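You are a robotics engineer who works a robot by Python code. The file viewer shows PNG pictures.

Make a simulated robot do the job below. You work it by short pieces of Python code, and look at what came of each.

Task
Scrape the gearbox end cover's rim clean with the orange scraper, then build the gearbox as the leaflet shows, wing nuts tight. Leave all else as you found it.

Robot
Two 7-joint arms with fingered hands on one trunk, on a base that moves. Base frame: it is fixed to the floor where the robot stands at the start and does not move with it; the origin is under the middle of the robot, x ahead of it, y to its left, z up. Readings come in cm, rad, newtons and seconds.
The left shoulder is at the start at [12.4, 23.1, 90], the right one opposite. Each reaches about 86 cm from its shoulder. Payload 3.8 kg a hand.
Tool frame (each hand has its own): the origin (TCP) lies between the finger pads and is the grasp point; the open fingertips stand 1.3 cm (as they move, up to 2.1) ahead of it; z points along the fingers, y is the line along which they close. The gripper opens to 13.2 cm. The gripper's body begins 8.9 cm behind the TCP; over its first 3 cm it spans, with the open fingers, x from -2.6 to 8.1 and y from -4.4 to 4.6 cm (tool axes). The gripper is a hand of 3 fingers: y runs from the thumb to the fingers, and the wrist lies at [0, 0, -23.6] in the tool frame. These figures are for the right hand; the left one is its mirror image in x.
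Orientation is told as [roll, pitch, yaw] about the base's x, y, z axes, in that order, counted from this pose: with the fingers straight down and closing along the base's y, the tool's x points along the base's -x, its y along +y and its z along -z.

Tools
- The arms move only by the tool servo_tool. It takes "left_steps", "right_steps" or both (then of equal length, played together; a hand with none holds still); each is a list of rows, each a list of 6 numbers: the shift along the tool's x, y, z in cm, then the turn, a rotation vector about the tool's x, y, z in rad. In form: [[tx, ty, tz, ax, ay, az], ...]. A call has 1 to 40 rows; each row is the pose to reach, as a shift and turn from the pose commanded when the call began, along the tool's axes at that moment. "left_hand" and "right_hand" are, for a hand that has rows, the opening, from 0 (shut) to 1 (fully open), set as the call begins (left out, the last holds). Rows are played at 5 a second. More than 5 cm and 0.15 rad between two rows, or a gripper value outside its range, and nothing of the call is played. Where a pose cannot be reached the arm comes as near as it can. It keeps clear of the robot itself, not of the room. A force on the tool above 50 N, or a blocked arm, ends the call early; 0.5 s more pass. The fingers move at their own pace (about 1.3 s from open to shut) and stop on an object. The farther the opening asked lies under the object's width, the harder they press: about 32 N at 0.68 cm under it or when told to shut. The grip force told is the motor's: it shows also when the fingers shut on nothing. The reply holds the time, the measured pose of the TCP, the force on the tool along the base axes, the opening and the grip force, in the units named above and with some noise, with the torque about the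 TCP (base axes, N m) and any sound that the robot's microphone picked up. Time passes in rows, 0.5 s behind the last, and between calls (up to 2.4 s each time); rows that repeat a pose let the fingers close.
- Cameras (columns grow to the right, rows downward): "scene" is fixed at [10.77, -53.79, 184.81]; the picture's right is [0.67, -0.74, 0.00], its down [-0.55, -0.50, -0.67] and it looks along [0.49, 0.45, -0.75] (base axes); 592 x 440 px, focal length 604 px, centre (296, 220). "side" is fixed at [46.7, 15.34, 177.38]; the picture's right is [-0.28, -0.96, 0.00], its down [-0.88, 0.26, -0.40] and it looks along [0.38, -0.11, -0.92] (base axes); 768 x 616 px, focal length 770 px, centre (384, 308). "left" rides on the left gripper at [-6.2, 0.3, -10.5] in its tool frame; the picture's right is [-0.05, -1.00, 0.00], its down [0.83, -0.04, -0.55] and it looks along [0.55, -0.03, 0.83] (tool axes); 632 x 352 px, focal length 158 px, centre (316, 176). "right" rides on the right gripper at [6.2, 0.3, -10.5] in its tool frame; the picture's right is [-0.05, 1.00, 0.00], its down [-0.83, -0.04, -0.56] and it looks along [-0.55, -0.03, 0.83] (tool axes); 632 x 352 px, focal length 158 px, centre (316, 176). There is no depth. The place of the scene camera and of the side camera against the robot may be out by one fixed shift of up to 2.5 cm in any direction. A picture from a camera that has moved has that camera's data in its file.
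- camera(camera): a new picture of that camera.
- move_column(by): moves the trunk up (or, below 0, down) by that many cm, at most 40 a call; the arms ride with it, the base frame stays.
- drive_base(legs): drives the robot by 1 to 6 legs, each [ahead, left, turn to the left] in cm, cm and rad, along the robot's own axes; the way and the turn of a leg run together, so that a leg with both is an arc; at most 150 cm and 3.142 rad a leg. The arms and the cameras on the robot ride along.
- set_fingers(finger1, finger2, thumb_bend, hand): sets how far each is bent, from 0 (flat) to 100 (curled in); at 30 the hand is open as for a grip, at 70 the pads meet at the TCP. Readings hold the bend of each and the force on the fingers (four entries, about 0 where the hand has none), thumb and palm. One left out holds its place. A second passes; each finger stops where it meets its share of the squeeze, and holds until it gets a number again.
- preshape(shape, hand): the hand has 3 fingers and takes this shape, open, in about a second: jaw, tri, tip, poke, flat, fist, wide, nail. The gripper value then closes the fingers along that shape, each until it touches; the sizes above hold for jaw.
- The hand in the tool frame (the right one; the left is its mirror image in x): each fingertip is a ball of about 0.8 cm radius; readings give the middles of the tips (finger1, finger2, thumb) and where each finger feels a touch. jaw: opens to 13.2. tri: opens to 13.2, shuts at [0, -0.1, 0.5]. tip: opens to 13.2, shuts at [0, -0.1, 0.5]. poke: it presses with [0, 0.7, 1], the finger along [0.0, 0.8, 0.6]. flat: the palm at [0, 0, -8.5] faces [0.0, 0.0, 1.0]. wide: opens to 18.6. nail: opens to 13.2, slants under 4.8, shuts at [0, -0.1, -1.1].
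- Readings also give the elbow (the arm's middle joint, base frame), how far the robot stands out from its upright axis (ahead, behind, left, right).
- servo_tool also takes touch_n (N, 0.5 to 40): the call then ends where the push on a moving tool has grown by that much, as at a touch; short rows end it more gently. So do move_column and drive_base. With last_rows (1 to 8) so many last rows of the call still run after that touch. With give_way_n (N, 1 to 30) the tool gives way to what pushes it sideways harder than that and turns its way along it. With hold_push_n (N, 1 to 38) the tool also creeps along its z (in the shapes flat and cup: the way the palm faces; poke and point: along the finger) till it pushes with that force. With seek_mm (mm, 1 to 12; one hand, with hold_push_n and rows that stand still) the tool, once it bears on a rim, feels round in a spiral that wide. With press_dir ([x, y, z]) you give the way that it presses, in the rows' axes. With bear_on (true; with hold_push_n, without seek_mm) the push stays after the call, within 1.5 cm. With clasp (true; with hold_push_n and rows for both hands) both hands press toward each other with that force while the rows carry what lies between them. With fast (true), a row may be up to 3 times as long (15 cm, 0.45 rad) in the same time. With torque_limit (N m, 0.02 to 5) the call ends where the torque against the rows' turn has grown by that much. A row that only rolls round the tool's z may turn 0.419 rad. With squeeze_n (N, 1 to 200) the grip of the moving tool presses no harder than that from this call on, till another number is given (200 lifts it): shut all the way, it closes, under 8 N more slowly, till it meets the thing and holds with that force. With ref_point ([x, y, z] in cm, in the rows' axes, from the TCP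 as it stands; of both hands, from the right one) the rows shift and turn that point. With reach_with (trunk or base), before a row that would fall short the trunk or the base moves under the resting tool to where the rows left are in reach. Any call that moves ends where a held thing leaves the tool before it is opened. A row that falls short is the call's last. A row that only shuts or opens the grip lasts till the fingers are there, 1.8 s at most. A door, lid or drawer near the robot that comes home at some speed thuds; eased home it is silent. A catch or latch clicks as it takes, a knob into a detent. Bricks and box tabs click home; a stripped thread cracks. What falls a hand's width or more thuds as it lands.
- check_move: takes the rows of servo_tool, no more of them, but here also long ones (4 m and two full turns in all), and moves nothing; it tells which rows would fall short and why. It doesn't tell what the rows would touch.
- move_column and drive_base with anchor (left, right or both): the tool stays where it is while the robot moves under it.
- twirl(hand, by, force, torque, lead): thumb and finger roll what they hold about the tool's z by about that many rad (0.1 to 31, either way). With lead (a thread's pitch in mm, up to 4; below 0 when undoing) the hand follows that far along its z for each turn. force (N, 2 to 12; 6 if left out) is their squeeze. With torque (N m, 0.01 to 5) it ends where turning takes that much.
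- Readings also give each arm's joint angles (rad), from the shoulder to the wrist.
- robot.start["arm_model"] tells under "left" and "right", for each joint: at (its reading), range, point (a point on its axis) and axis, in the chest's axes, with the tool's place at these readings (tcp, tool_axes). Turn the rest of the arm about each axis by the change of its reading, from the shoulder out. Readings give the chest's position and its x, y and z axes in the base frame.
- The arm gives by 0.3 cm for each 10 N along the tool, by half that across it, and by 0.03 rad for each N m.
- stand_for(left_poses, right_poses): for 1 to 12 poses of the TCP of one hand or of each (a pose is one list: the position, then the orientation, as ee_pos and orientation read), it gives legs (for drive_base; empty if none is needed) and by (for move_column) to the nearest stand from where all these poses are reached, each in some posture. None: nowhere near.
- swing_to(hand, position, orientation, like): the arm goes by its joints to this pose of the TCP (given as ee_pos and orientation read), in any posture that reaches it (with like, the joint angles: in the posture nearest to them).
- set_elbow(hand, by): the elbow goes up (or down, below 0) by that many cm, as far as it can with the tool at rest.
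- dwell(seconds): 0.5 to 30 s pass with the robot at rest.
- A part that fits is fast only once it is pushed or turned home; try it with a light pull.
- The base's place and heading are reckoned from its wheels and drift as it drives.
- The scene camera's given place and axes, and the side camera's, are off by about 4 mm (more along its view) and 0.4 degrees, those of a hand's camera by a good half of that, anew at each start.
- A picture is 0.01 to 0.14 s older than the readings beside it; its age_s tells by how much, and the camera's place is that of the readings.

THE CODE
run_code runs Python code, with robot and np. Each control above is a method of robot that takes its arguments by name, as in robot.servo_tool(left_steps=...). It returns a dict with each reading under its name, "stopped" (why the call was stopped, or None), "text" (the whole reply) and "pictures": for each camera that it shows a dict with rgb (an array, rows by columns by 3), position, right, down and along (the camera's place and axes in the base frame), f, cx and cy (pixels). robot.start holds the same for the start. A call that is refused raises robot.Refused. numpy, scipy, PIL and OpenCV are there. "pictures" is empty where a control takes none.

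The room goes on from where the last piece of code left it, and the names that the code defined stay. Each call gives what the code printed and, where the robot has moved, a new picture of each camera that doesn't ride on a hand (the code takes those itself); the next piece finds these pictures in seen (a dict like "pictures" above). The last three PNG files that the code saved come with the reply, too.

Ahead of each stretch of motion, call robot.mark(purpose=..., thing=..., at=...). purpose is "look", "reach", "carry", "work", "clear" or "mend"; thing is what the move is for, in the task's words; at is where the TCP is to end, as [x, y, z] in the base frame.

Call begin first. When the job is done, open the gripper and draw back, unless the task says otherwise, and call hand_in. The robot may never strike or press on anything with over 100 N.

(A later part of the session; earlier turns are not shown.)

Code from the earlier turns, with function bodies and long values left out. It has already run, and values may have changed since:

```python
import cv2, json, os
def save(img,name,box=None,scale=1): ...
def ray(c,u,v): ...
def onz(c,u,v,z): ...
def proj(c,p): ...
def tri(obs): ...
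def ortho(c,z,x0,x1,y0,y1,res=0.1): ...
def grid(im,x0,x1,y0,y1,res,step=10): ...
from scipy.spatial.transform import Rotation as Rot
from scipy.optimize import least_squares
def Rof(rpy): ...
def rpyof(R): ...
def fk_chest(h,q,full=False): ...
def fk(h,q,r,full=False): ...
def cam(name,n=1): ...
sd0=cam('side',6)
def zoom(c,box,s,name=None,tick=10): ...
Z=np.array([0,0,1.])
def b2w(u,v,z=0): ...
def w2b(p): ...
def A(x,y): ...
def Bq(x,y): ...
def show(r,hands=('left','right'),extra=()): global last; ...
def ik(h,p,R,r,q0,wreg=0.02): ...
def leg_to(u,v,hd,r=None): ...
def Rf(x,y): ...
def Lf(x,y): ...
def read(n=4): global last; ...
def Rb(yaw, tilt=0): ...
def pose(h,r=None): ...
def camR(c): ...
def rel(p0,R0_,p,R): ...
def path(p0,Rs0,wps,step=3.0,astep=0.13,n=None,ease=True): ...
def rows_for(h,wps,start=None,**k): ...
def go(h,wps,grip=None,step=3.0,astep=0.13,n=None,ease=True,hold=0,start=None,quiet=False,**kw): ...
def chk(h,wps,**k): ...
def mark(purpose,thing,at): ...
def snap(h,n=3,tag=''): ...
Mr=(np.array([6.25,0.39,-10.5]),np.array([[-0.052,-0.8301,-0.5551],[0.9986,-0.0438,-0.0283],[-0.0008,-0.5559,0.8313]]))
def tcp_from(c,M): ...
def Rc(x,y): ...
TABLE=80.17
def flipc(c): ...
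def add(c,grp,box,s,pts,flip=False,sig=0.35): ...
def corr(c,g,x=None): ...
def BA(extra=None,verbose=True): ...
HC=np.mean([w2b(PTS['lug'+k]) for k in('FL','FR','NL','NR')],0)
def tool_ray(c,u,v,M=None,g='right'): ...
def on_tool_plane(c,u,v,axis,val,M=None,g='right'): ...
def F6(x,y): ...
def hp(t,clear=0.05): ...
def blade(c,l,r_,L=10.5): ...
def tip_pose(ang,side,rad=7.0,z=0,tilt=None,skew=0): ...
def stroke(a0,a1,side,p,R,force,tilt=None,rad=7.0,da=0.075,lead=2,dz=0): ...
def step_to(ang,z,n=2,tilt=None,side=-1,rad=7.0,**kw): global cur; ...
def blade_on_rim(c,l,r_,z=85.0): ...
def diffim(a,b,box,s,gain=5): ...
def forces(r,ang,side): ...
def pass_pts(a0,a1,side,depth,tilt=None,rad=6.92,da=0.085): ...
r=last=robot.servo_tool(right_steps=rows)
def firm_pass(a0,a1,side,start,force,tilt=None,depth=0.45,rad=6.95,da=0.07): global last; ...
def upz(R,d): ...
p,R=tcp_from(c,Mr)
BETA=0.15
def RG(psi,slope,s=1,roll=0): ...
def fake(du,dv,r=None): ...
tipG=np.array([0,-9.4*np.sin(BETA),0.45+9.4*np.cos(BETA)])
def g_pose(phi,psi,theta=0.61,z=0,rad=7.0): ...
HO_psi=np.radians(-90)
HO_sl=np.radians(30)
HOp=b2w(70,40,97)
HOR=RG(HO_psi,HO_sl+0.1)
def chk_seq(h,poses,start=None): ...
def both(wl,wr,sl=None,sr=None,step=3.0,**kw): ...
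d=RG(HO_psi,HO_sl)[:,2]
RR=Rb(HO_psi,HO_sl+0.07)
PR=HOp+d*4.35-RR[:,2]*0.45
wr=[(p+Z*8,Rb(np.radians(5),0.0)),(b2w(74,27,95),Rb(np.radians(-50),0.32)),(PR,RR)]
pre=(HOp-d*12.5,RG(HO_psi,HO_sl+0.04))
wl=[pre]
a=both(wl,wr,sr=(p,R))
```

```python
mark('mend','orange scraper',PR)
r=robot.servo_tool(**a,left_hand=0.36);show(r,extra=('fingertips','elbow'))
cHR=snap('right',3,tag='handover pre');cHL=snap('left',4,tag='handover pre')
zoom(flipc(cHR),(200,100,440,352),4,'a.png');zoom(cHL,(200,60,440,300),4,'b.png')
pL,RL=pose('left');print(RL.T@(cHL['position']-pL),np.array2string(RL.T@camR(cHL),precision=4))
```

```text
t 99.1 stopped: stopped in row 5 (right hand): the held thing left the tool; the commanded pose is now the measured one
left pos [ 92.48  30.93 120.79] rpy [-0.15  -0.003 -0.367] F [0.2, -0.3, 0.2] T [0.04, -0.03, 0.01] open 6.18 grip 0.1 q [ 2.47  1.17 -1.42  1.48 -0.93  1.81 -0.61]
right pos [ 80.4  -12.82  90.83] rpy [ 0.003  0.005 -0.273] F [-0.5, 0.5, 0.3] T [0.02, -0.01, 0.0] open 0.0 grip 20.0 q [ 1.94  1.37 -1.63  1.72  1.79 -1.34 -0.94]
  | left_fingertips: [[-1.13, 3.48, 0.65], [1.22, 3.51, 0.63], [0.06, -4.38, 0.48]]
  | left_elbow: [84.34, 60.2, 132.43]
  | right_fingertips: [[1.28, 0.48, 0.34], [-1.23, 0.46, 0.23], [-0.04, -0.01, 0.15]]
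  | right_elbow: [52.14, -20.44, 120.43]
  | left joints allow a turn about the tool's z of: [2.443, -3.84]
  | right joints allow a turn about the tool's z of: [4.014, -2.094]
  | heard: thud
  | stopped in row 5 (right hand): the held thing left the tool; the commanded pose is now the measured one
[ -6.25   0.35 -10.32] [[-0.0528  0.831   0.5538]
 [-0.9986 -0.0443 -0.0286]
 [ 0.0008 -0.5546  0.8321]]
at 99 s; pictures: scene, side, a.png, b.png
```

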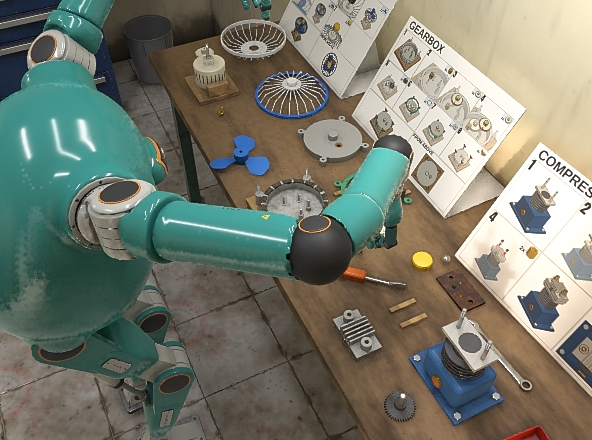

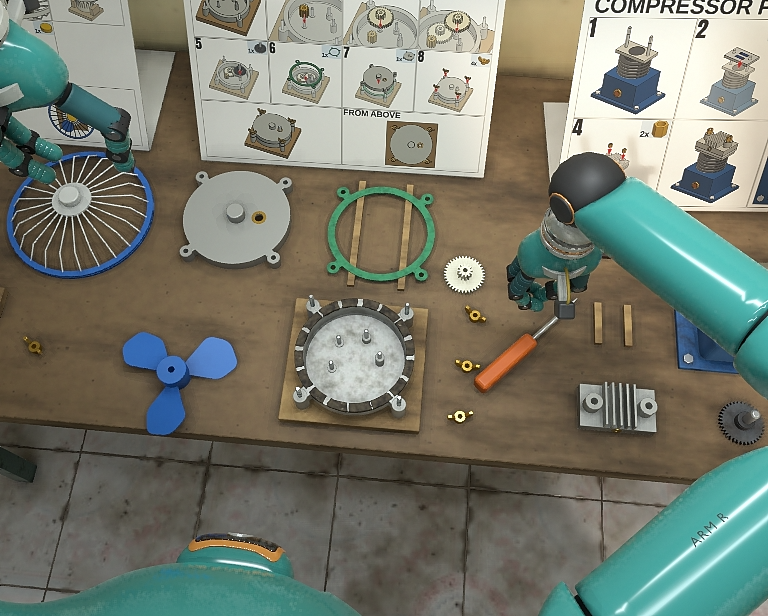

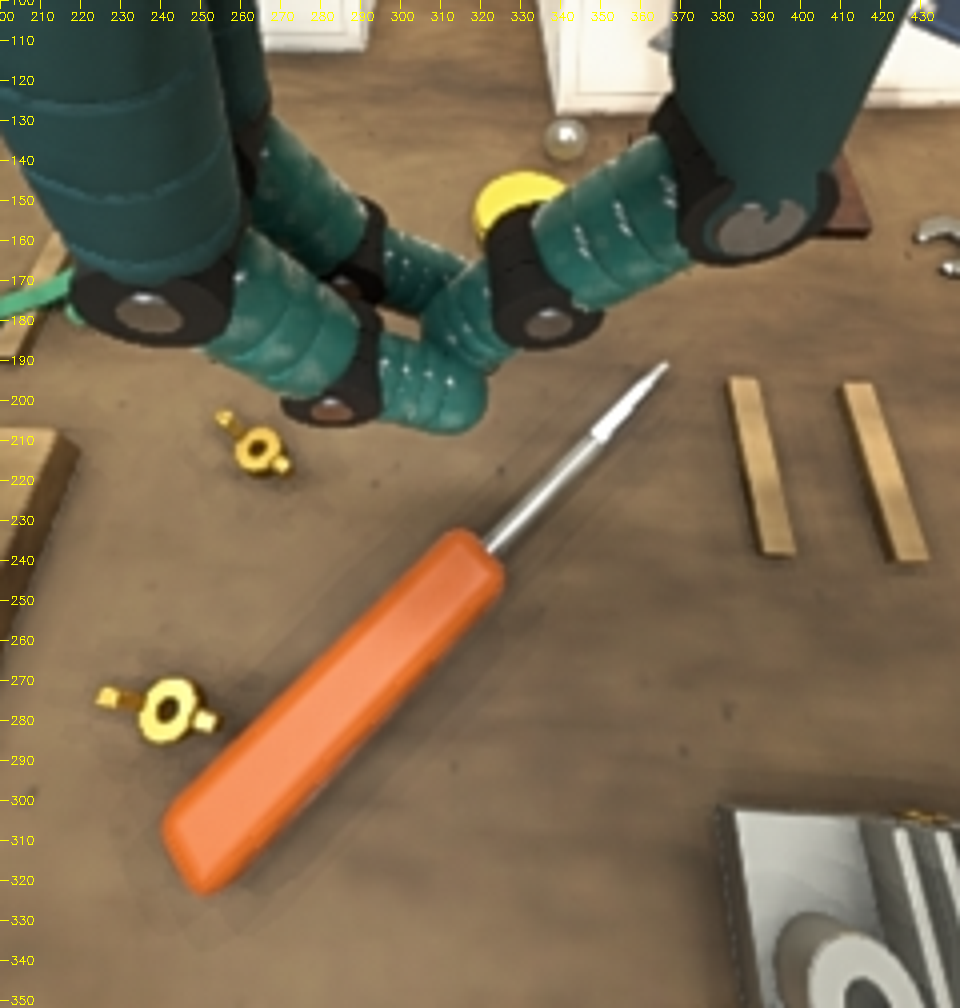

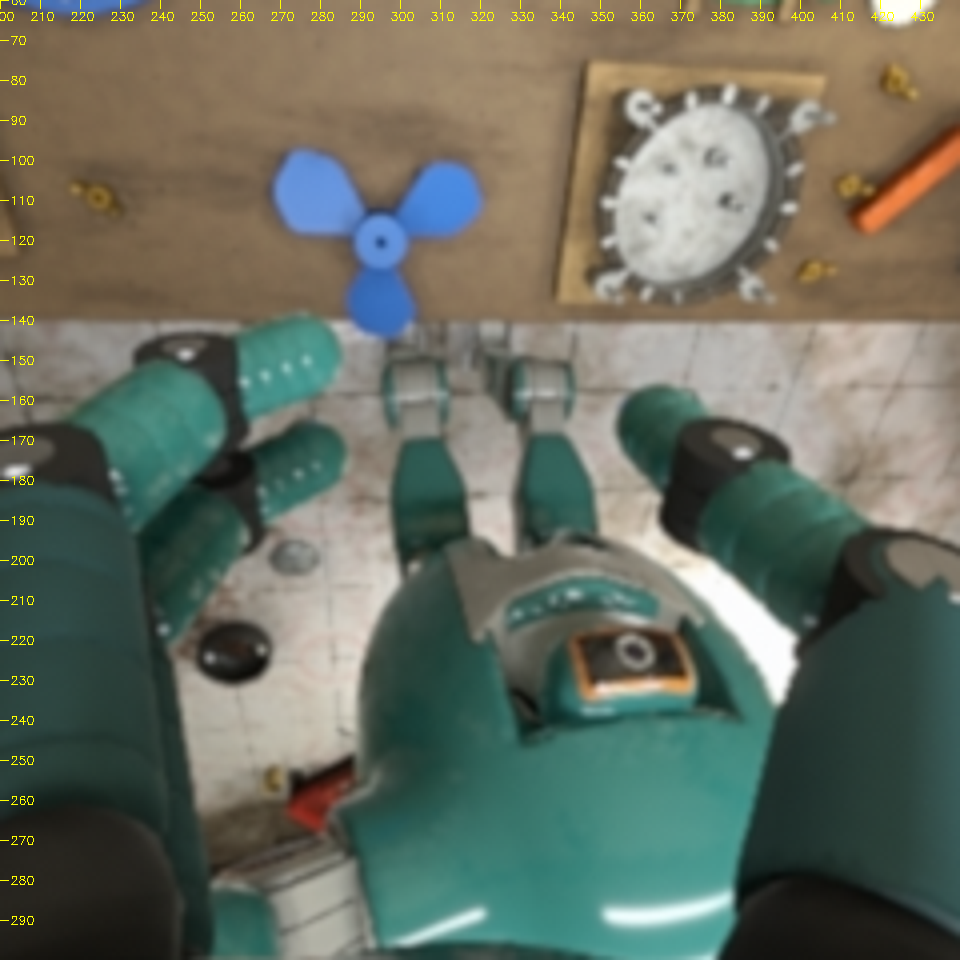

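```python
s1=cam('side',4);s2=cam('scene',4)
save(np.hstack([zoom(sd0,(430,240,660,440),3),zoom(s1,(430,240,660,440),3)]),'a.png')
cc=corr(cHR,'right')
def FH(x,y): return 632-(200+x/4),352-(100+y/4)
f=onz(cc,*FH(478,548),TABLE+2.15);rr=onz(cc,*FH(184,856),TABLE+2.25);t=onz(cc,*FH(666,365),TABLE+2.2);sh=onz(cc,*FH(488,548),TABLE+1.3)
print(w2b(f),w2b(rr),w2b(t),w2b(sh),np.linalg.norm(f-rr),np.degrees(np.arctan2(*(w2b(t-rr)[[1,0]]))))
cs=corr(s1,'side');zoom(s1,(460,285,590,400),7,'b.png')
print(proj(cs,f),proj(cs,rr),proj(cs,t))
```

```text
[77.4  16.6  82.32] [70.55 22.96 82.42] [83.43 10.54 82.37] [77.6  16.29 81.47] 9.349286776673788 -43.97155117806231
[531.2  338.04] [481.14 383.32] [576.76 299.92]
at 99 s; pictures: a.png, b.png
```

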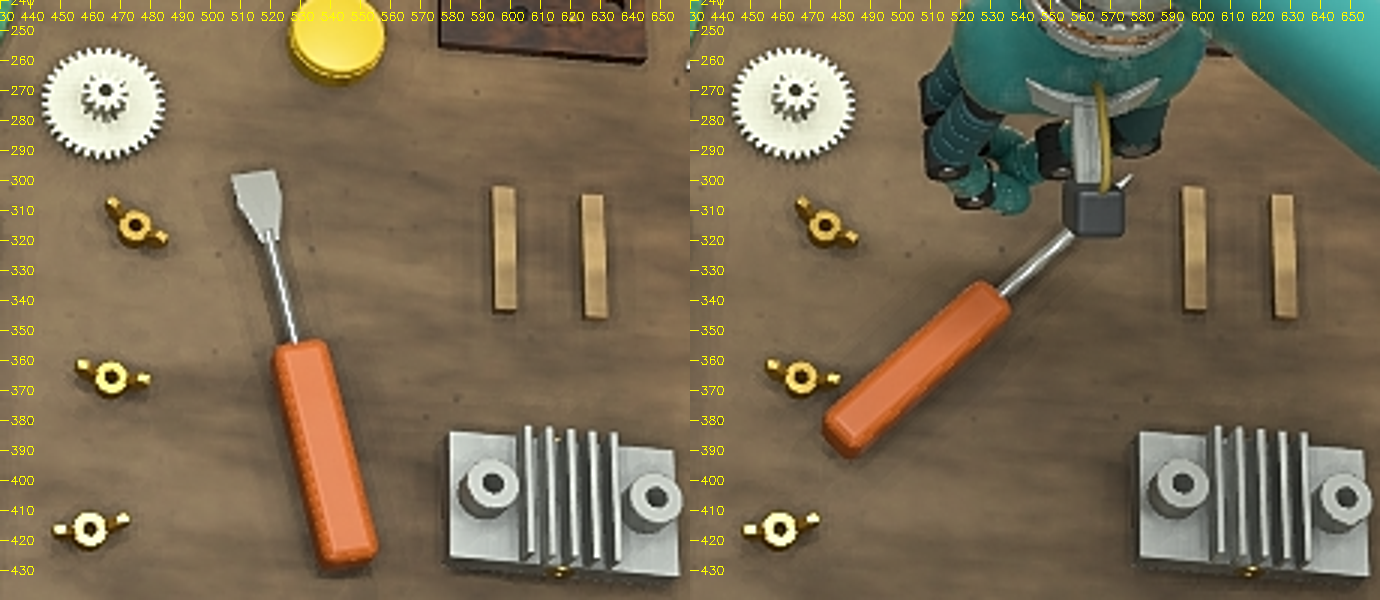

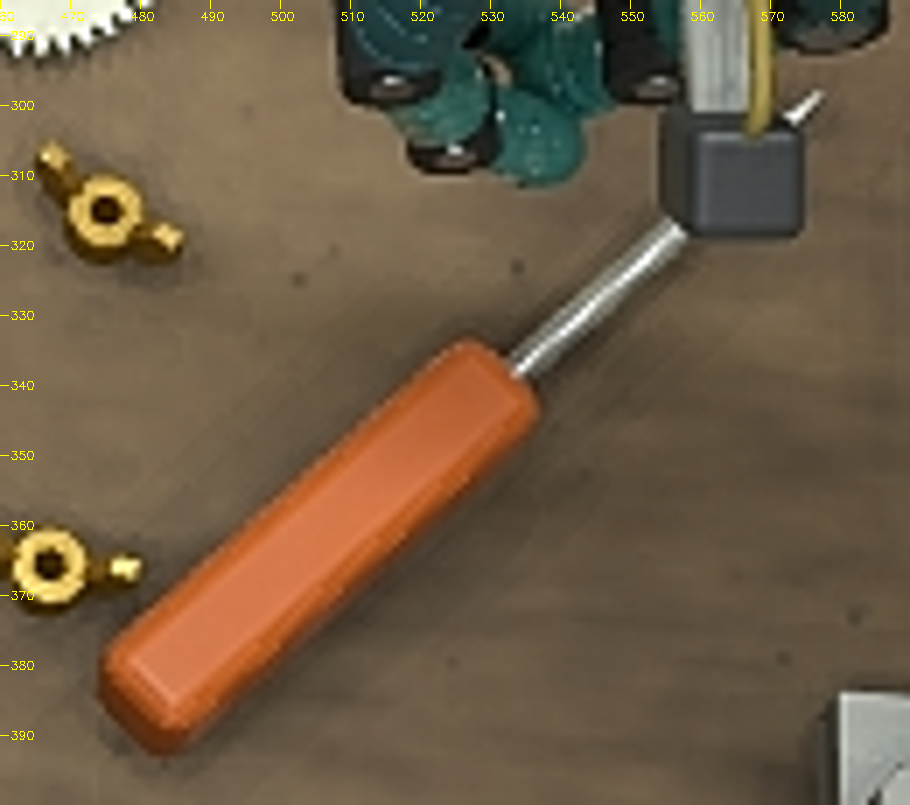

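```python
p,R=tcp_from(cHR,Mr)
yaw=np.radians(-43.6);hd=b2w(np.cos(yaw),np.sin(yaw))
front=b2w(77.6,16.35,0)
base=front-hd*1.7
LEAN=0.40
G,Rg=hp(LEAN,0.08)
wps=[(G+Z*3.5+hd*0.3,Rg),(G,Rg)]
mark('mend','orange scraper',G)
r=go('right',wps,grip=0.28,step=2.0,start=(p,R),squeeze_n=200)
c=snap('right',2,tag='at side');p,R=tcp_from(c,Mr);print(w2b(p),w2b(G))
zoom(flipc(c),(230,40,410,320),3,'a.png')
```

```text
t 102.0 stopped: None
right pos [ 77.6  -11.25  81.93] rpy [ 0.    0.4  -1.13] F [-0.1, 1.4, 1.9] T [-0.01, -0.11, 0.02] open 3.66 grip 0.2 q [ 1.72  1.27 -1.69  1.44  2.15 -1.29 -0.45]
  | right_bend: [59.0, 59.0, 59.0]
  | right_finger forces: [0.0, 2.4, 0.1, 0.1, 0.0, 0.0]
  | right_fingertips: [[1.18, 2.53, 0.5], [-1.24, 2.59, 0.5], [0.02, -2.7, 0.43]]
  | right joints allow a turn about the tool's z of: [3.665, -2.618]
  bench [76.45 17.44 81.93] rows 11
[76.43 17.3  81.93] [76.51 17.39 81.98]
at 102 s; pictures: scene, side, a.png
```

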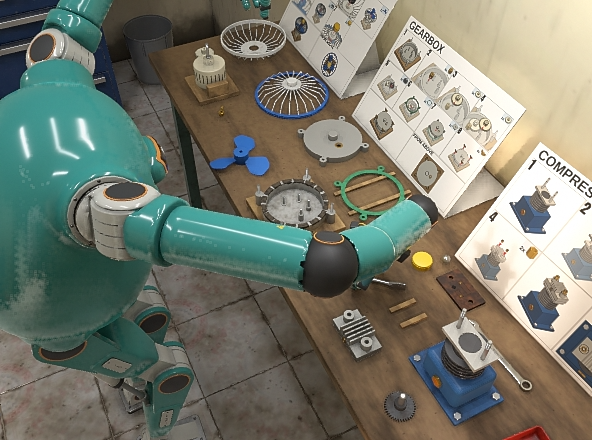

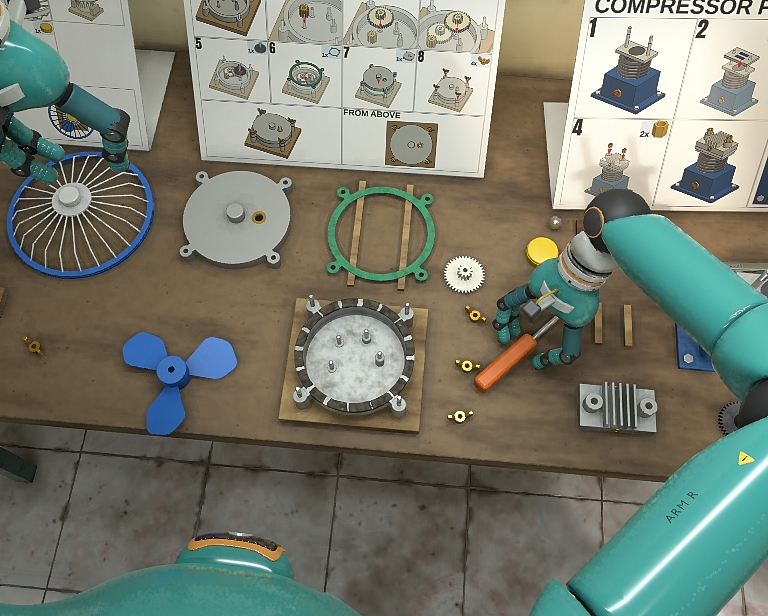

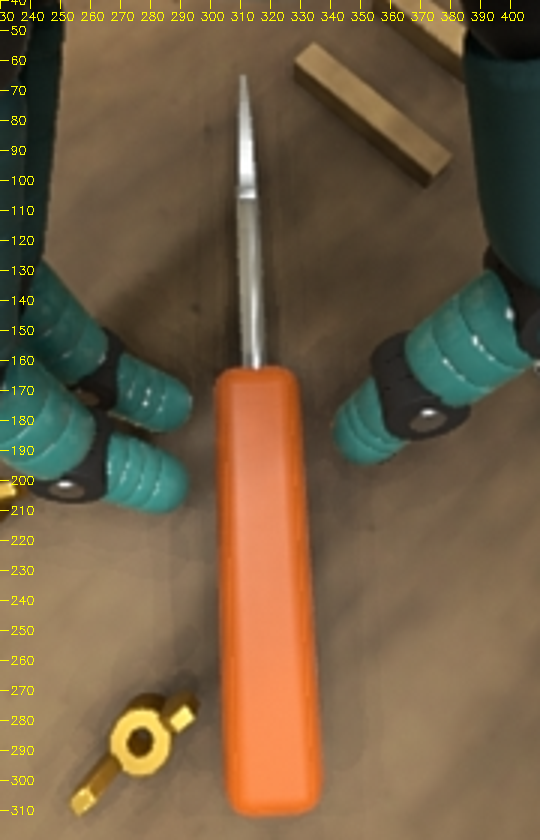

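```python
mark('mend','orange scraper',p+Z*1.5)
r=robot.servo_tool(right_steps=[[0]*6]*2+[upz(R,0.1)]*3+[upz(R,0.5),upz(R,1.5)],right_hand=0.0);show(r,('right',),extra=('right_fingertips','right_finger forces','touch'))
c=cR23=snap('right',2,tag='side held');p,R=tcp_from(c,Mr);print(w2b(p))
zoom(flipc(c),(230,40,410,320),3,'a.png')
def RGh(psi,slope):   # left hand along the scraper, camera below, thumb on the left
    h=b2w(np.cos(psi),np.sin(psi));z=h*np.cos(slope)-Z*np.sin(slope);y=np.cross(h,Z)
    return np.array([np.cross(y,z),y,z]).T
for psi,sl,u,v,z in ((-90,10,70,42,99),(-80,25,70,42,99),(-70,15,72,42,99),(-90,30,70,42,99)):
    Rl=RGh(np.radians(psi),np.radians(sl));Pl=b2w(u,v,z)
    print(psi,sl);chk_seq('left',[(Pl-Rl[:,2]*9,Rl),(Pl,Rl),g_pose(np.radians(180),np.radians(-90),z=4)])
    print(ik('left',Pl,Rl,last,np.array([1.6,1.0,-1.2,2.0,-1.2,1.0,-0.6])),ik('right',Pl+Rl[:,2]*3.3,Rb(np.radians(psi),np.radians(sl)+LEAN),last,np.array(last['right_joint angles'])))
```

```text
t 104.5 stopped: None
right pos [ 77.45 -11.36  83.43] rpy [ 0.     0.398 -1.13 ] F [0.9, 0.4, -1.2] T [-0.01, 0.02, 0.01] open 1.88 grip 31.9 q [ 1.74  1.29 -1.68  1.47  2.15 -1.31 -0.43]
  | right_finger forces: [12.5, 12.9, 0.0, 0.0, 25.4, 0.0]
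  | right_fingertips: [[1.1, 1.83, 0.46], [-1.24, 1.67, 0.45], [-0.02, -1.52, 0.36]]
  | right_touch: [[1.18, 1.27, 0.47], [-1.04, 1.23, 0.5], [-0.03, -0.94, 0.4]]
  | right joints allow a turn about the tool's z of: [3.665, -2.618]
[76.25 17.41 83.34]
-90 10
every row is in reach
left fingertips at the last pose, as now bent (base frame): [[79.9, 21.9, 91.8], [77.6, 22.8, 91.8], [77.2, 18.3, 96.7]]
(array([ 1.35,  1.11, -1.16,  2.07, -0.49,  0.32,  0.2 ]), np.float64(2.4280760287105494e-05)) (array([ 2.12,  1.37, -1.67,  2.14,  2.12, -0.82,  1.  ]), np.float64(6.030691599202577e-05))
-80 25
every row is in reach
left fingertips at the last pose, as now bent (base frame): [[79.9, 21.9, 91.8], [77.6, 22.8, 91.8], [77.2, 18.3, 96.7]]
(array([ 1.15,  0.94, -0.72,  2.23, -1.78,  0.75,  1.52]), np.float64(0.00010269568027800094)) (array([ 1.92,  1.39, -1.61,  2.01,  2.5 , -0.79,  0.4 ]), np.float64(3.2462048962345234e-05))
-70 15
every row is in reach
left fingertips at the last pose, as now bent (base frame): [[79.9, 21.9, 91.8], [77.6, 22.8, 91.8], [77.2, 18.3, 96.7]]
(array([ 1.65,  1.18, -1.5 ,  2.29, -0.19, -0.28,  0.07]), np.float64(5.582172397072236e-05)) (array([ 2.01,  1.24, -1.6 ,  1.81,  2.42, -1.04,  0.38]), np.float64(2.4560584798813902e-05))
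-90 30
every row is in reach
left fingertips at the last pose, as now bent (base frame): [[79.9, 21.9, 91.8], [77.6, 22.8, 91.8], [77.2, 18.3, 96.7]]
(array([ 2.  ,  1.15, -1.71,  2.11, -0.61,  0.26,  0.59]), np.float64(6.596051137074346e-05)) (array([ 1.91,  1.48, -1.67,  2.14,  2.52, -0.56,  0.45]), np.float64(4.399109540922726e-05))
at 105 s; pictures: scene, side, a.png
```

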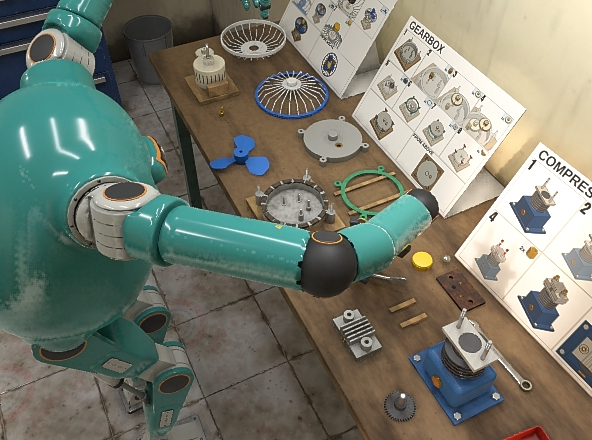

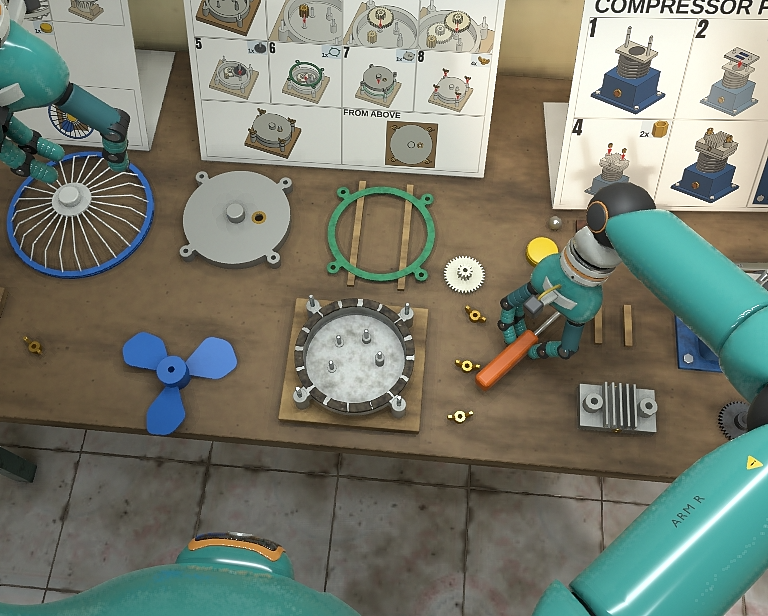

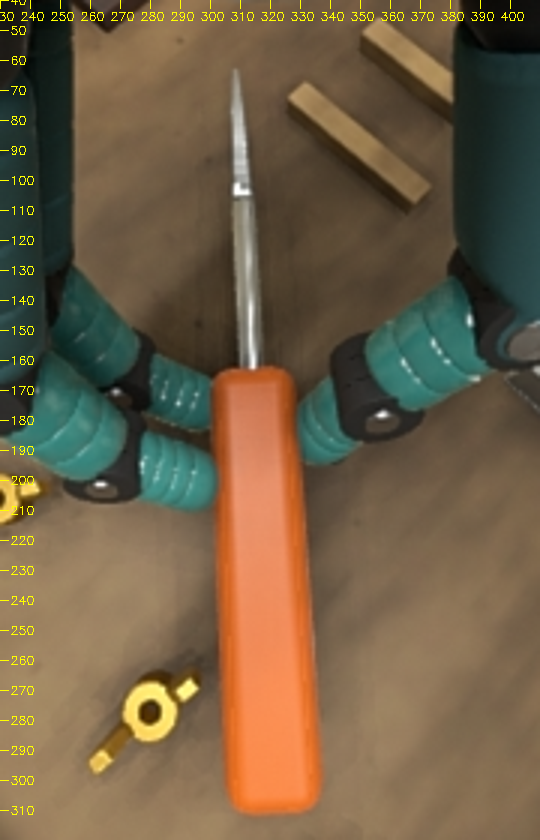

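```python
HO_psi=np.radians(-90);HO_sl=np.radians(30)
HOR=RGh(HO_psi,HO_sl);HOp=b2w(71,43,98.5);d=HOR[:,2]
RR=Rb(HO_psi,HO_sl+LEAN);PR=HOp+d*3.2-RR[:,2]*0.45
wr=[(p+Z*7,Rb(np.radians(-48),LEAN+0.05)),(b2w(74,28,95.5),Rb(np.radians(-68),LEAN+0.3)),(PR,RR)]
pre=(HOp-d*9,HOR)
a=both([pre],wr,sr=(p,R))
dT=np.array([-np.cos(LEAN),0,-np.sin(LEAN)])
for x,y in path(p,R,wr): print(w2b(x),w2b(x+y@(dT*10.1+[0,0,.45])),w2b(x+y@(-dT*8.3+[0,0,.45])))
t=robot.check_move(**a)['text'];print(t)
assert 'short' not in t
mark('mend','orange scraper',PR)
r=robot.servo_tool(**a,left_hand=0.36);show(r,extra=('fingertips','elbow'))
cHR=snap('right',3,tag='handover pre');cHL=snap('left',4,tag='handover pre')
zoom(flipc(cHR),(200,40,440,352),3,'a.png');zoom(cHL,(200,60,440,300),4,'b.png')
pL,RL=pose('left');print(RL.T@(cHL['position']-pL),np.array2string(RL.T@camR(cHL),precision=4))
```

```text
[76.25 17.41 84.52] [83.37 10.5  84.06] [70.16 23.31 84.14]
[76.25 17.41 86.91] [83.2  10.34 86.29] [70.3  23.45 86.67]
[76.25 17.41 89.55] [82.96 10.14 88.72] [70.49 23.64 89.49]
[76.17 17.79 91.35] [82.41 10.15 90.09] [70.81 24.35 91.65]
[75.77 19.77 92.84] [81.32 11.74 91.01] [70.97 26.72 93.64]
[75.14 22.78 94.08] [79.97 14.43 91.68] [70.96 30.04 95.37]
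[74.45 26.03 95.03] [78.5  17.45 92.07] [70.9  33.53 96.81]
[73.81 28.81 95.68] [77.07 20.1  92.2 ] [70.94 36.48 97.92]
[73.18 31.43 96.23] [75.64 22.65 92.29] [71.01 39.19 98.88]
[72.51 34.1  96.7 ] [74.18 25.35 92.3 ] [71.04 41.88 99.75]
[71.81 36.82 97.03] [72.68 28.19 92.18] [ 71.05  44.53 100.48]
[71.26 38.89 97.16] [71.54 30.42 91.98] [ 71.02  46.5  100.9 ]
[71.   39.87 97.17] [71.   31.48 91.85] [ 71.    47.42 101.05]
every row is in reach
left fingertips at the last pose, as now bent (base frame): [[81.7, 23.1, 101.6], [81.3, 22.0, 103.7], [87.6, 20.4, 102.8]]
right fingertips at the last pose, as now bent (base frame): [[83.0, 11.9, 98.0], [82.4, 10.6, 96.1], [79.6, 12.3, 97.2]]
t 108.2 stopped: None
left pos [ 84.65  21.85 102.85] rpy [0.008 1.051 1.209] F [0.5, 0.1, -0.4] T [0.0, -0.02, 0.04] open 4.65 grip 0.0 q [ 1.97  1.43 -1.6   2.11 -0.45  0.54  0.42]
right pos [80.92 11.4  97.25] rpy [-0.006  0.923 -1.944] F [-0.4, 0.7, -1.0] T [0.02, -0.03, -0.01] open 1.87 grip 32.1 q [ 1.87  1.44 -1.6   2.09  2.49 -0.59  0.49]
  | left_fingertips: [[-1.08, 3.25, 0.64], [1.15, 3.18, 0.6], [0.04, -3.33, 0.33]]
  | left_elbow: [85.14, 69.14, 121.49]
  | right_fingertips: [[1.18, 1.63, 0.36], [-1.24, 1.67, 0.45], [-0.02, -1.52, 0.36]]
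  | right_elbow: [49.69, -21.33, 120.07]
  | left joints allow a turn about the tool's z of: [4.014, -3.491]
  | right joints allow a turn about the tool's z of: [2.793, -3.84]
[ -6.23   0.26 -10.48] [[-0.0505  0.8302  0.555 ]
 [-0.9987 -0.0408 -0.0298]
 [-0.002  -0.5558  0.8313]]
at 108 s; pictures: scene, side, a.png, b.png
```

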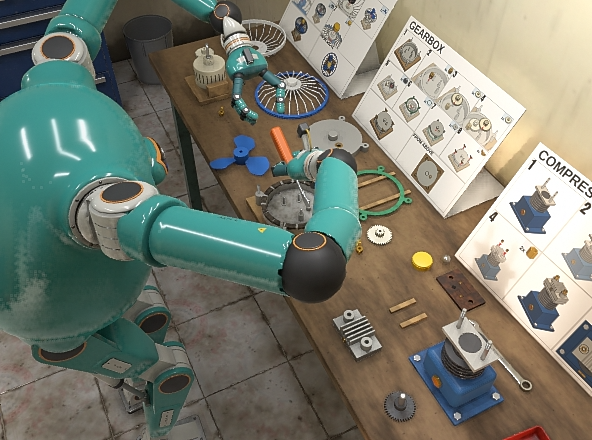

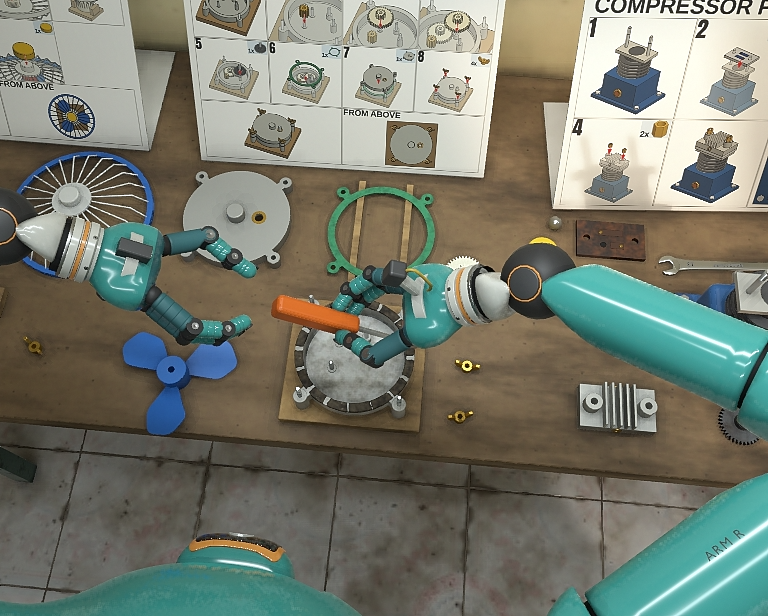

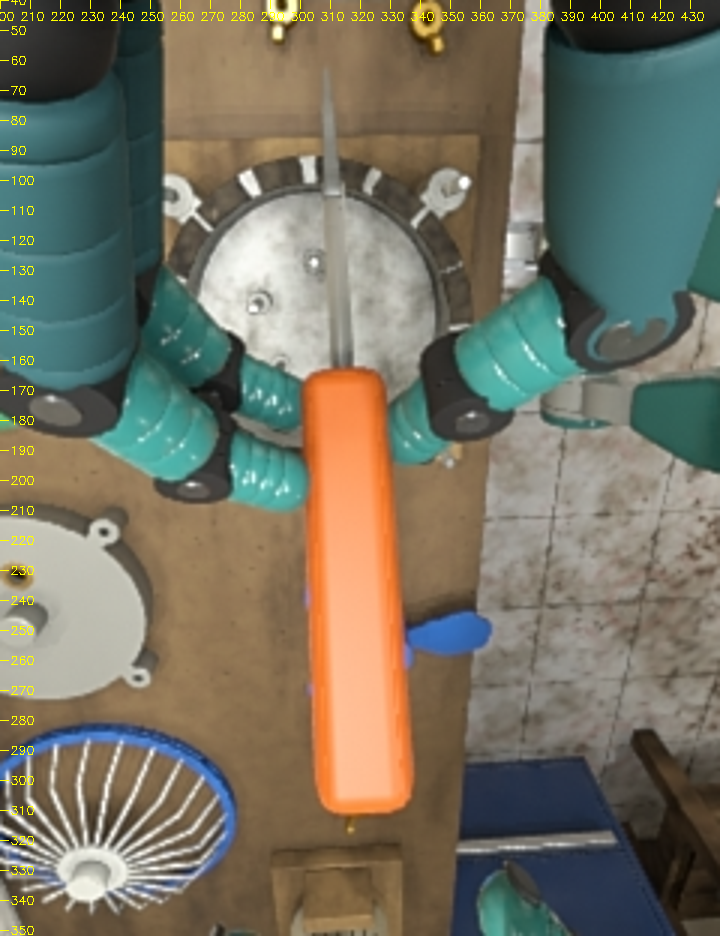

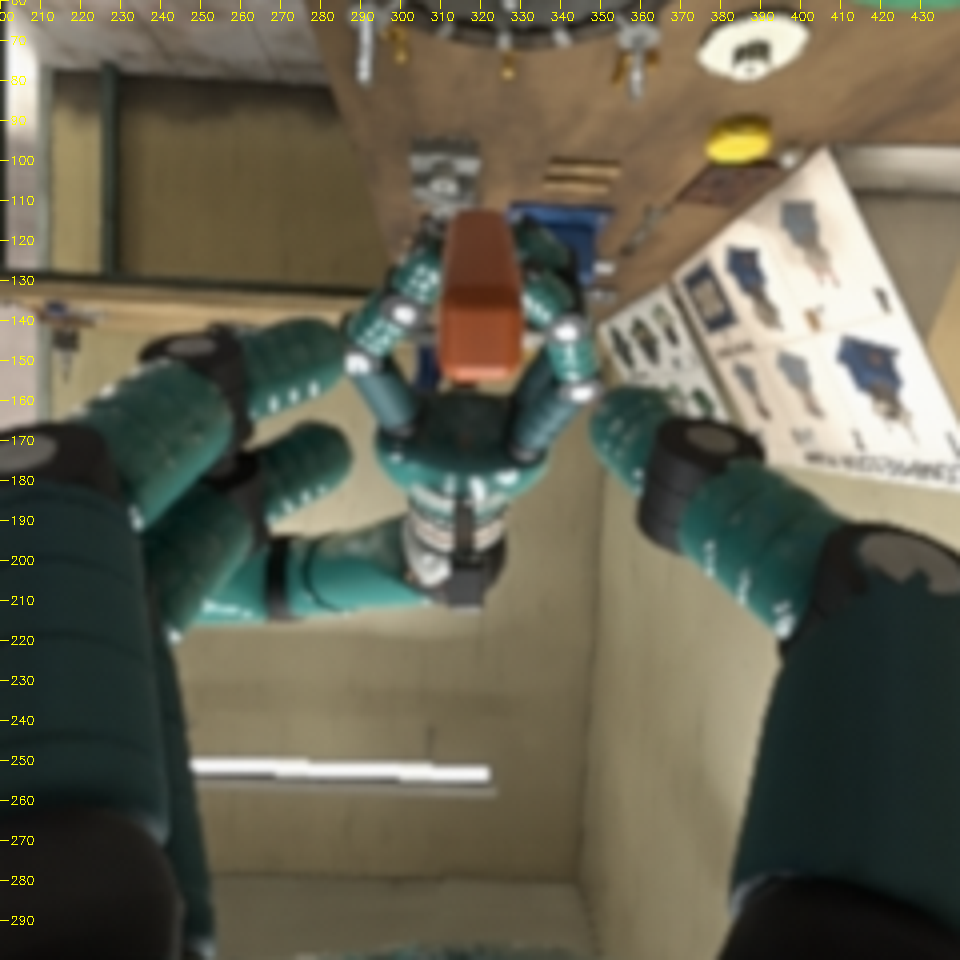

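```python
Ml=(np.array([-6.26,0.31,-10.42]),np.array([[-0.0508,0.831,0.5538],[-0.9987,-0.0422,-0.0286],[-0.0003,-0.5548,0.8319]]))
pR,RR_=tcp_from(cHR,Mr);pL,RL=tcp_from(cHL,Ml)
def handle_pts(x):
    # x: front-end centre in right tool frame (3), pitch, yaw
    dd=np.array([-np.cos(x[3])*np.cos(x[4]),np.sin(x[4]),-np.sin(x[3])*np.cos(x[4])])
    return pR+RR_@x[:3],RR_@dd
ccR=corr(cHR,'right');ccL=corr(cHL,'left');ccS=corr(cam('side',3),'side')
up=lambda dd:(lambda w:w/np.linalg.norm(w))(Z-dd*(dd@Z))
def res(x):
    f,dd=handle_pts(x);w=up(dd)
    o=list(proj(ccR,f+w*0.95-dd*0.12)-[632-(200+343/3),352-(40+368/3)])
    o+=list(proj(ccR,f-dd*9.88+w*0.95)-[632-(200+364/3),352-(40+813/3)])
    o+=list(proj(ccR,f+dd*8.3+w*1.0)-[632-(200+328/3),352-(40+64/3)])
    o+=list(0.5*(proj(ccL,f-dd*9.88+w*1.05)-[200+481/4,60+381/4]))
    o+=list(0.5*(proj(ccL,f-dd*0.12-w*1.05)-[200+479/4,60+210/4]))
    return np.array(o)
s=least_squares(res,[-1.6,0,-0.2,0.4,0]);print(s.x,s.fun)
f,dd=handle_pts(s.x)
print('front',RL.T@(f-pL),'rear',RL.T@(f-10*dd-pL),'dir',RL.T@dd)
im=zoom(ccL,(260,100,380,190),8)
for t in last['left_fingertips']:
    w=pL+RL@np.array(t);uv=proj(ccL,w);dist=np.linalg.norm(w-ccL['position'])
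    cv2.circle(im,(int((uv[0]-260)*8),int((uv[1]-100)*8)),int(0.8/dist*ccL['f']*8),(255,0,0),1)
save(im,'a.png')
```

```text
[-1.46  0.18 -0.16  0.43  0.  ] [ 0.09  0.34 -0.11 -0.33 -0.06 -0.04  0.19 -0.87  0.09 -0.07]
front [ 0.02 -0.21 13.77] rear [-0.24 -0.22  3.78] dir [0.03 0.   1.  ]
at 108 s; pictures: a.png
```

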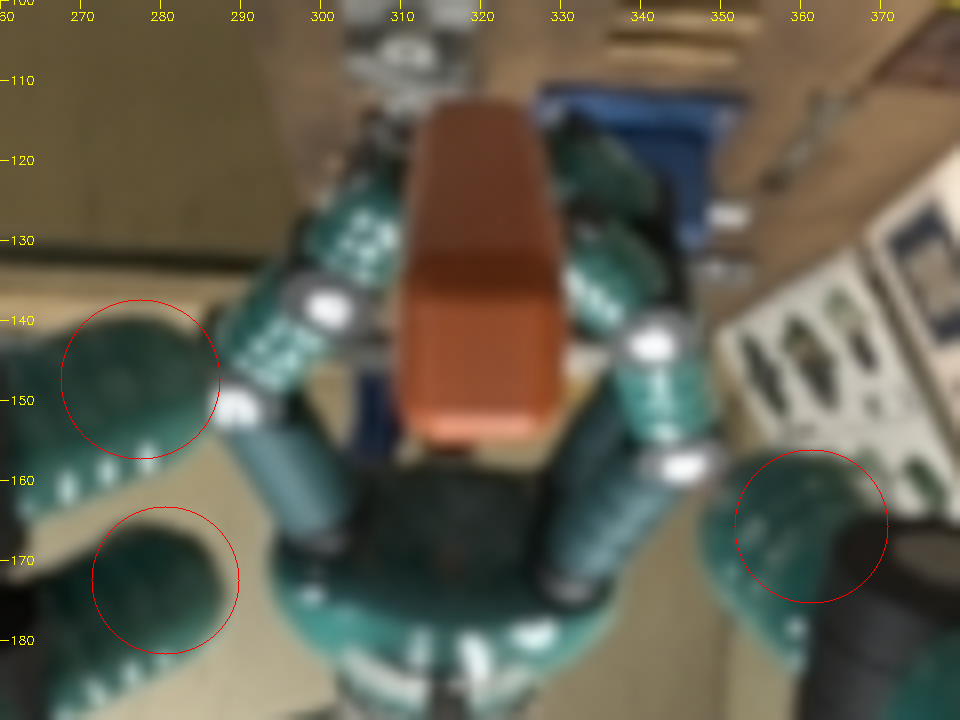

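```python
tg=np.array([-0.1,-0.21,8.75,0,0.026,0])
rows=[[-0.2,-0.21,1.0,0,0.013,0],[-0.2,-0.21,3.0,0,0.026,0],[-0.16,-0.21,5.2,0,0.026,0],[-0.13,-0.21,7.0,0,0.026,0],[-0.1,-0.21,8.2,0,0.026,0],list(tg)]
t=robot.check_move(left_steps=rows)['text'];print(t)
assert 'short' not in t
mark('mend','orange scraper',pL+RL@tg[:3])
r=robot.servo_tool(left_steps=rows);show(r,extra=('fingertips','finger forces'))
cHR=snap('right',2,tag='handover in');cHL=snap('left',3,tag='handover in')
zoom(flipc(cHR),(200,100,440,352),4,'a.png');zoom(cHL,(200,20,440,300),3,'b.png')
```

```text
every row is in reach
left fingertips at the last pose, as now bent (base frame): [[79.2, 16.0, 97.2], [78.8, 14.9, 99.3], [85.1, 13.3, 98.3]]
t 109.8 stopped: None
left pos [82.12 14.76 98.59] rpy [0.    1.069 1.203] F [0.6, 0.9, -1.3] T [-0.03, 0.0, 0.0] open 4.65 grip 0.1 q [ 1.95  1.19 -1.67  2.07 -0.52  0.32  0.46]
right pos [80.92 11.36 97.25] rpy [-0.006  0.923 -1.944] F [1.0, 0.6, -1.1] T [-0.01, -0.03, 0.04] open 1.87 grip 32.4 q [ 1.87  1.44 -1.6   2.09  2.5  -0.59  0.49]
  | left_finger forces: [0.0, 0.0, 0.1, 0.0, 0.0, 0.0]
  | left_fingertips: [[-1.08, 3.25, 0.64], [1.15, 3.18, 0.6], [0.04, -3.33, 0.33]]
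  | right_finger forces: [14.7, 14.6, 0.1, 0.0, 29.2, 0.1]
  | right_fingertips: [[1.18, 1.63, 0.36], [-1.24, 1.67, 0.45], [-0.02, -1.52, 0.36]]
  | left joints allow a turn about the tool's z of: [4.014, -4.014]
at 110 s; pictures: scene, side, a.png, b.png
```

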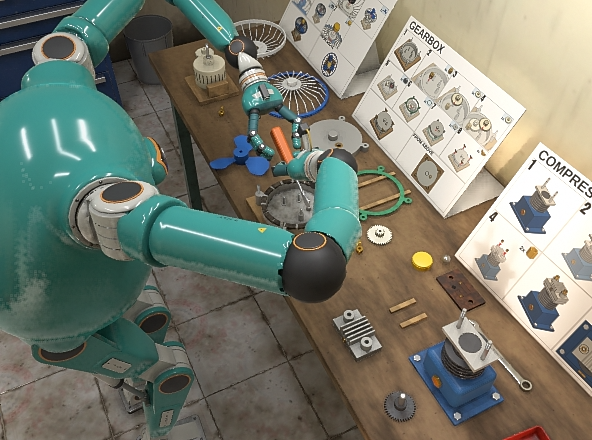

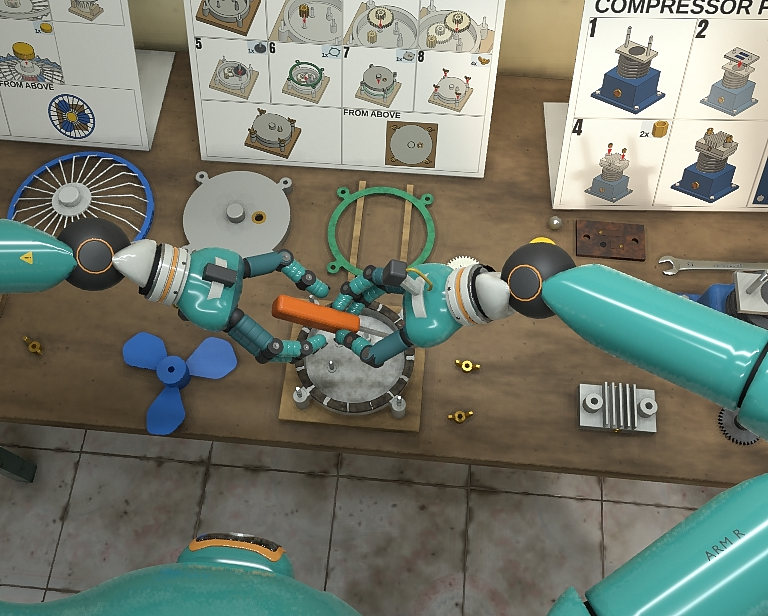

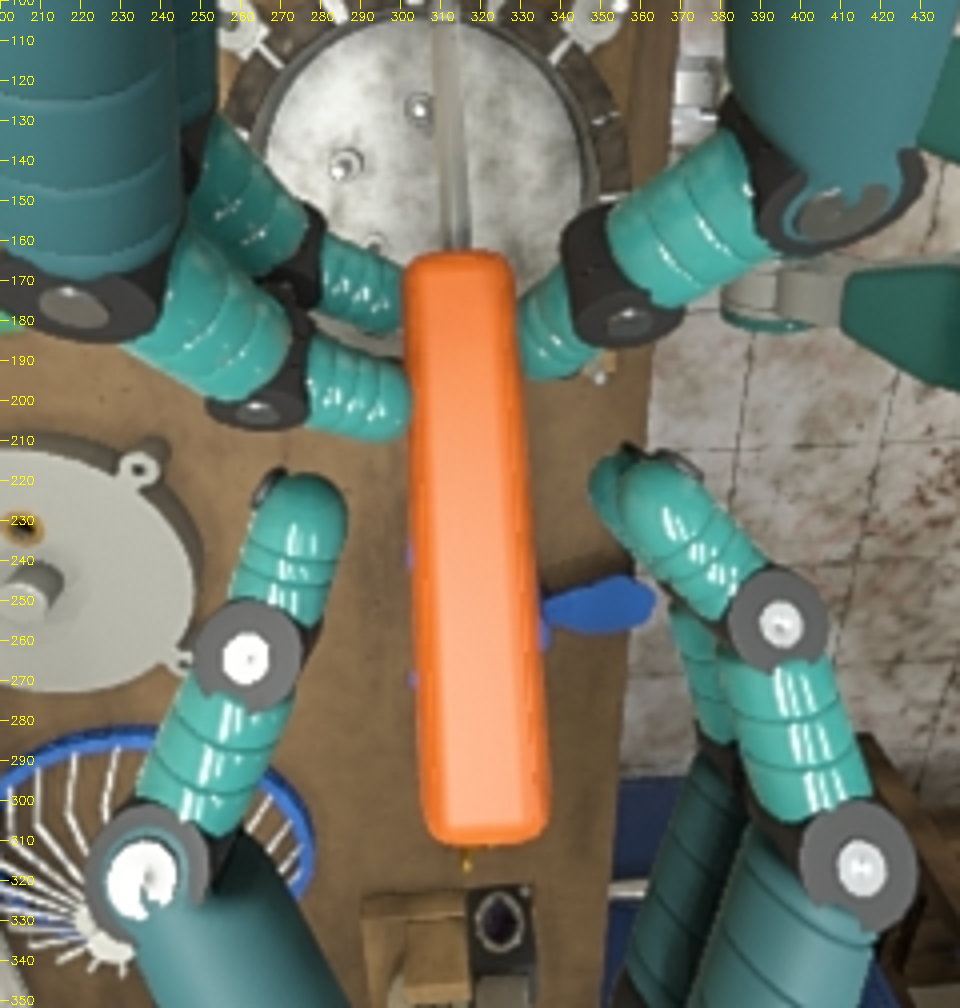

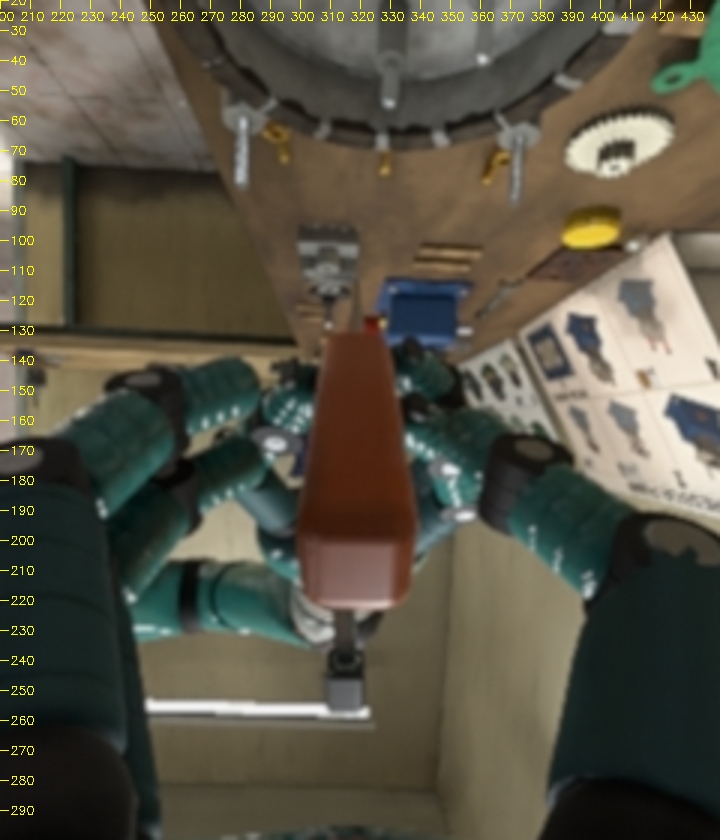

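```python
mark('mend','orange scraper',last['left_ee_pos'])
r=robot.servo_tool(left_steps=[[0,0,0.25,0,0,0]]*6,left_hand=0.0);show(r,extra=('fingertips','finger forces','touch'))
cHR=snap('right',2,tag='handover closed')
zoom(flipc(cHR),(200,100,440,352),4,'a.png')
```

```text
t 111.5 stopped: None
left pos [82.02 14.55 98.49] rpy [0.003 1.071 1.203] F [-0.3, -1.2, -0.3] T [0.04, 0.01, 0.0] open 1.77 grip 32.2 q [ 1.95  1.18 -1.67  2.07 -0.52  0.31  0.46]
right pos [80.93 11.4  97.27] rpy [-0.006  0.923 -1.944] F [1.1, 1.1, -0.2] T [-0.05, 0.04, 0.03] open 1.87 grip 31.7 q [ 1.87  1.44 -1.6   2.09  2.5  -0.59  0.49]
  | left_finger forces: [13.1, 12.8, 0.1, 0.1, 26.0, 0.1]
  | left_fingertips: [[-1.25, 1.55, 0.53], [1.2, 1.5, 0.52], [-0.03, -1.81, 0.42]]
  | left_touch: [[-1.23, 1.0, 0.47], [1.08, 0.97, 0.43], [0.04, -1.24, 0.41]]
  | right_finger forces: [14.9, 14.5, 0.0, 0.0, 29.5, 0.0]
  | right_fingertips: [[1.18, 1.63, 0.36], [-1.24, 1.67, 0.45], [-0.02, -1.52, 0.36]]
  | right_touch: [[1.21, 1.18, 0.36], [-1.16, 1.14, 0.44], [-0.01, -0.95, 0.45]]
  | left joints allow a turn about the tool's z of: [4.014, -4.014]
at 111 s; pictures: scene, side, a.png
```

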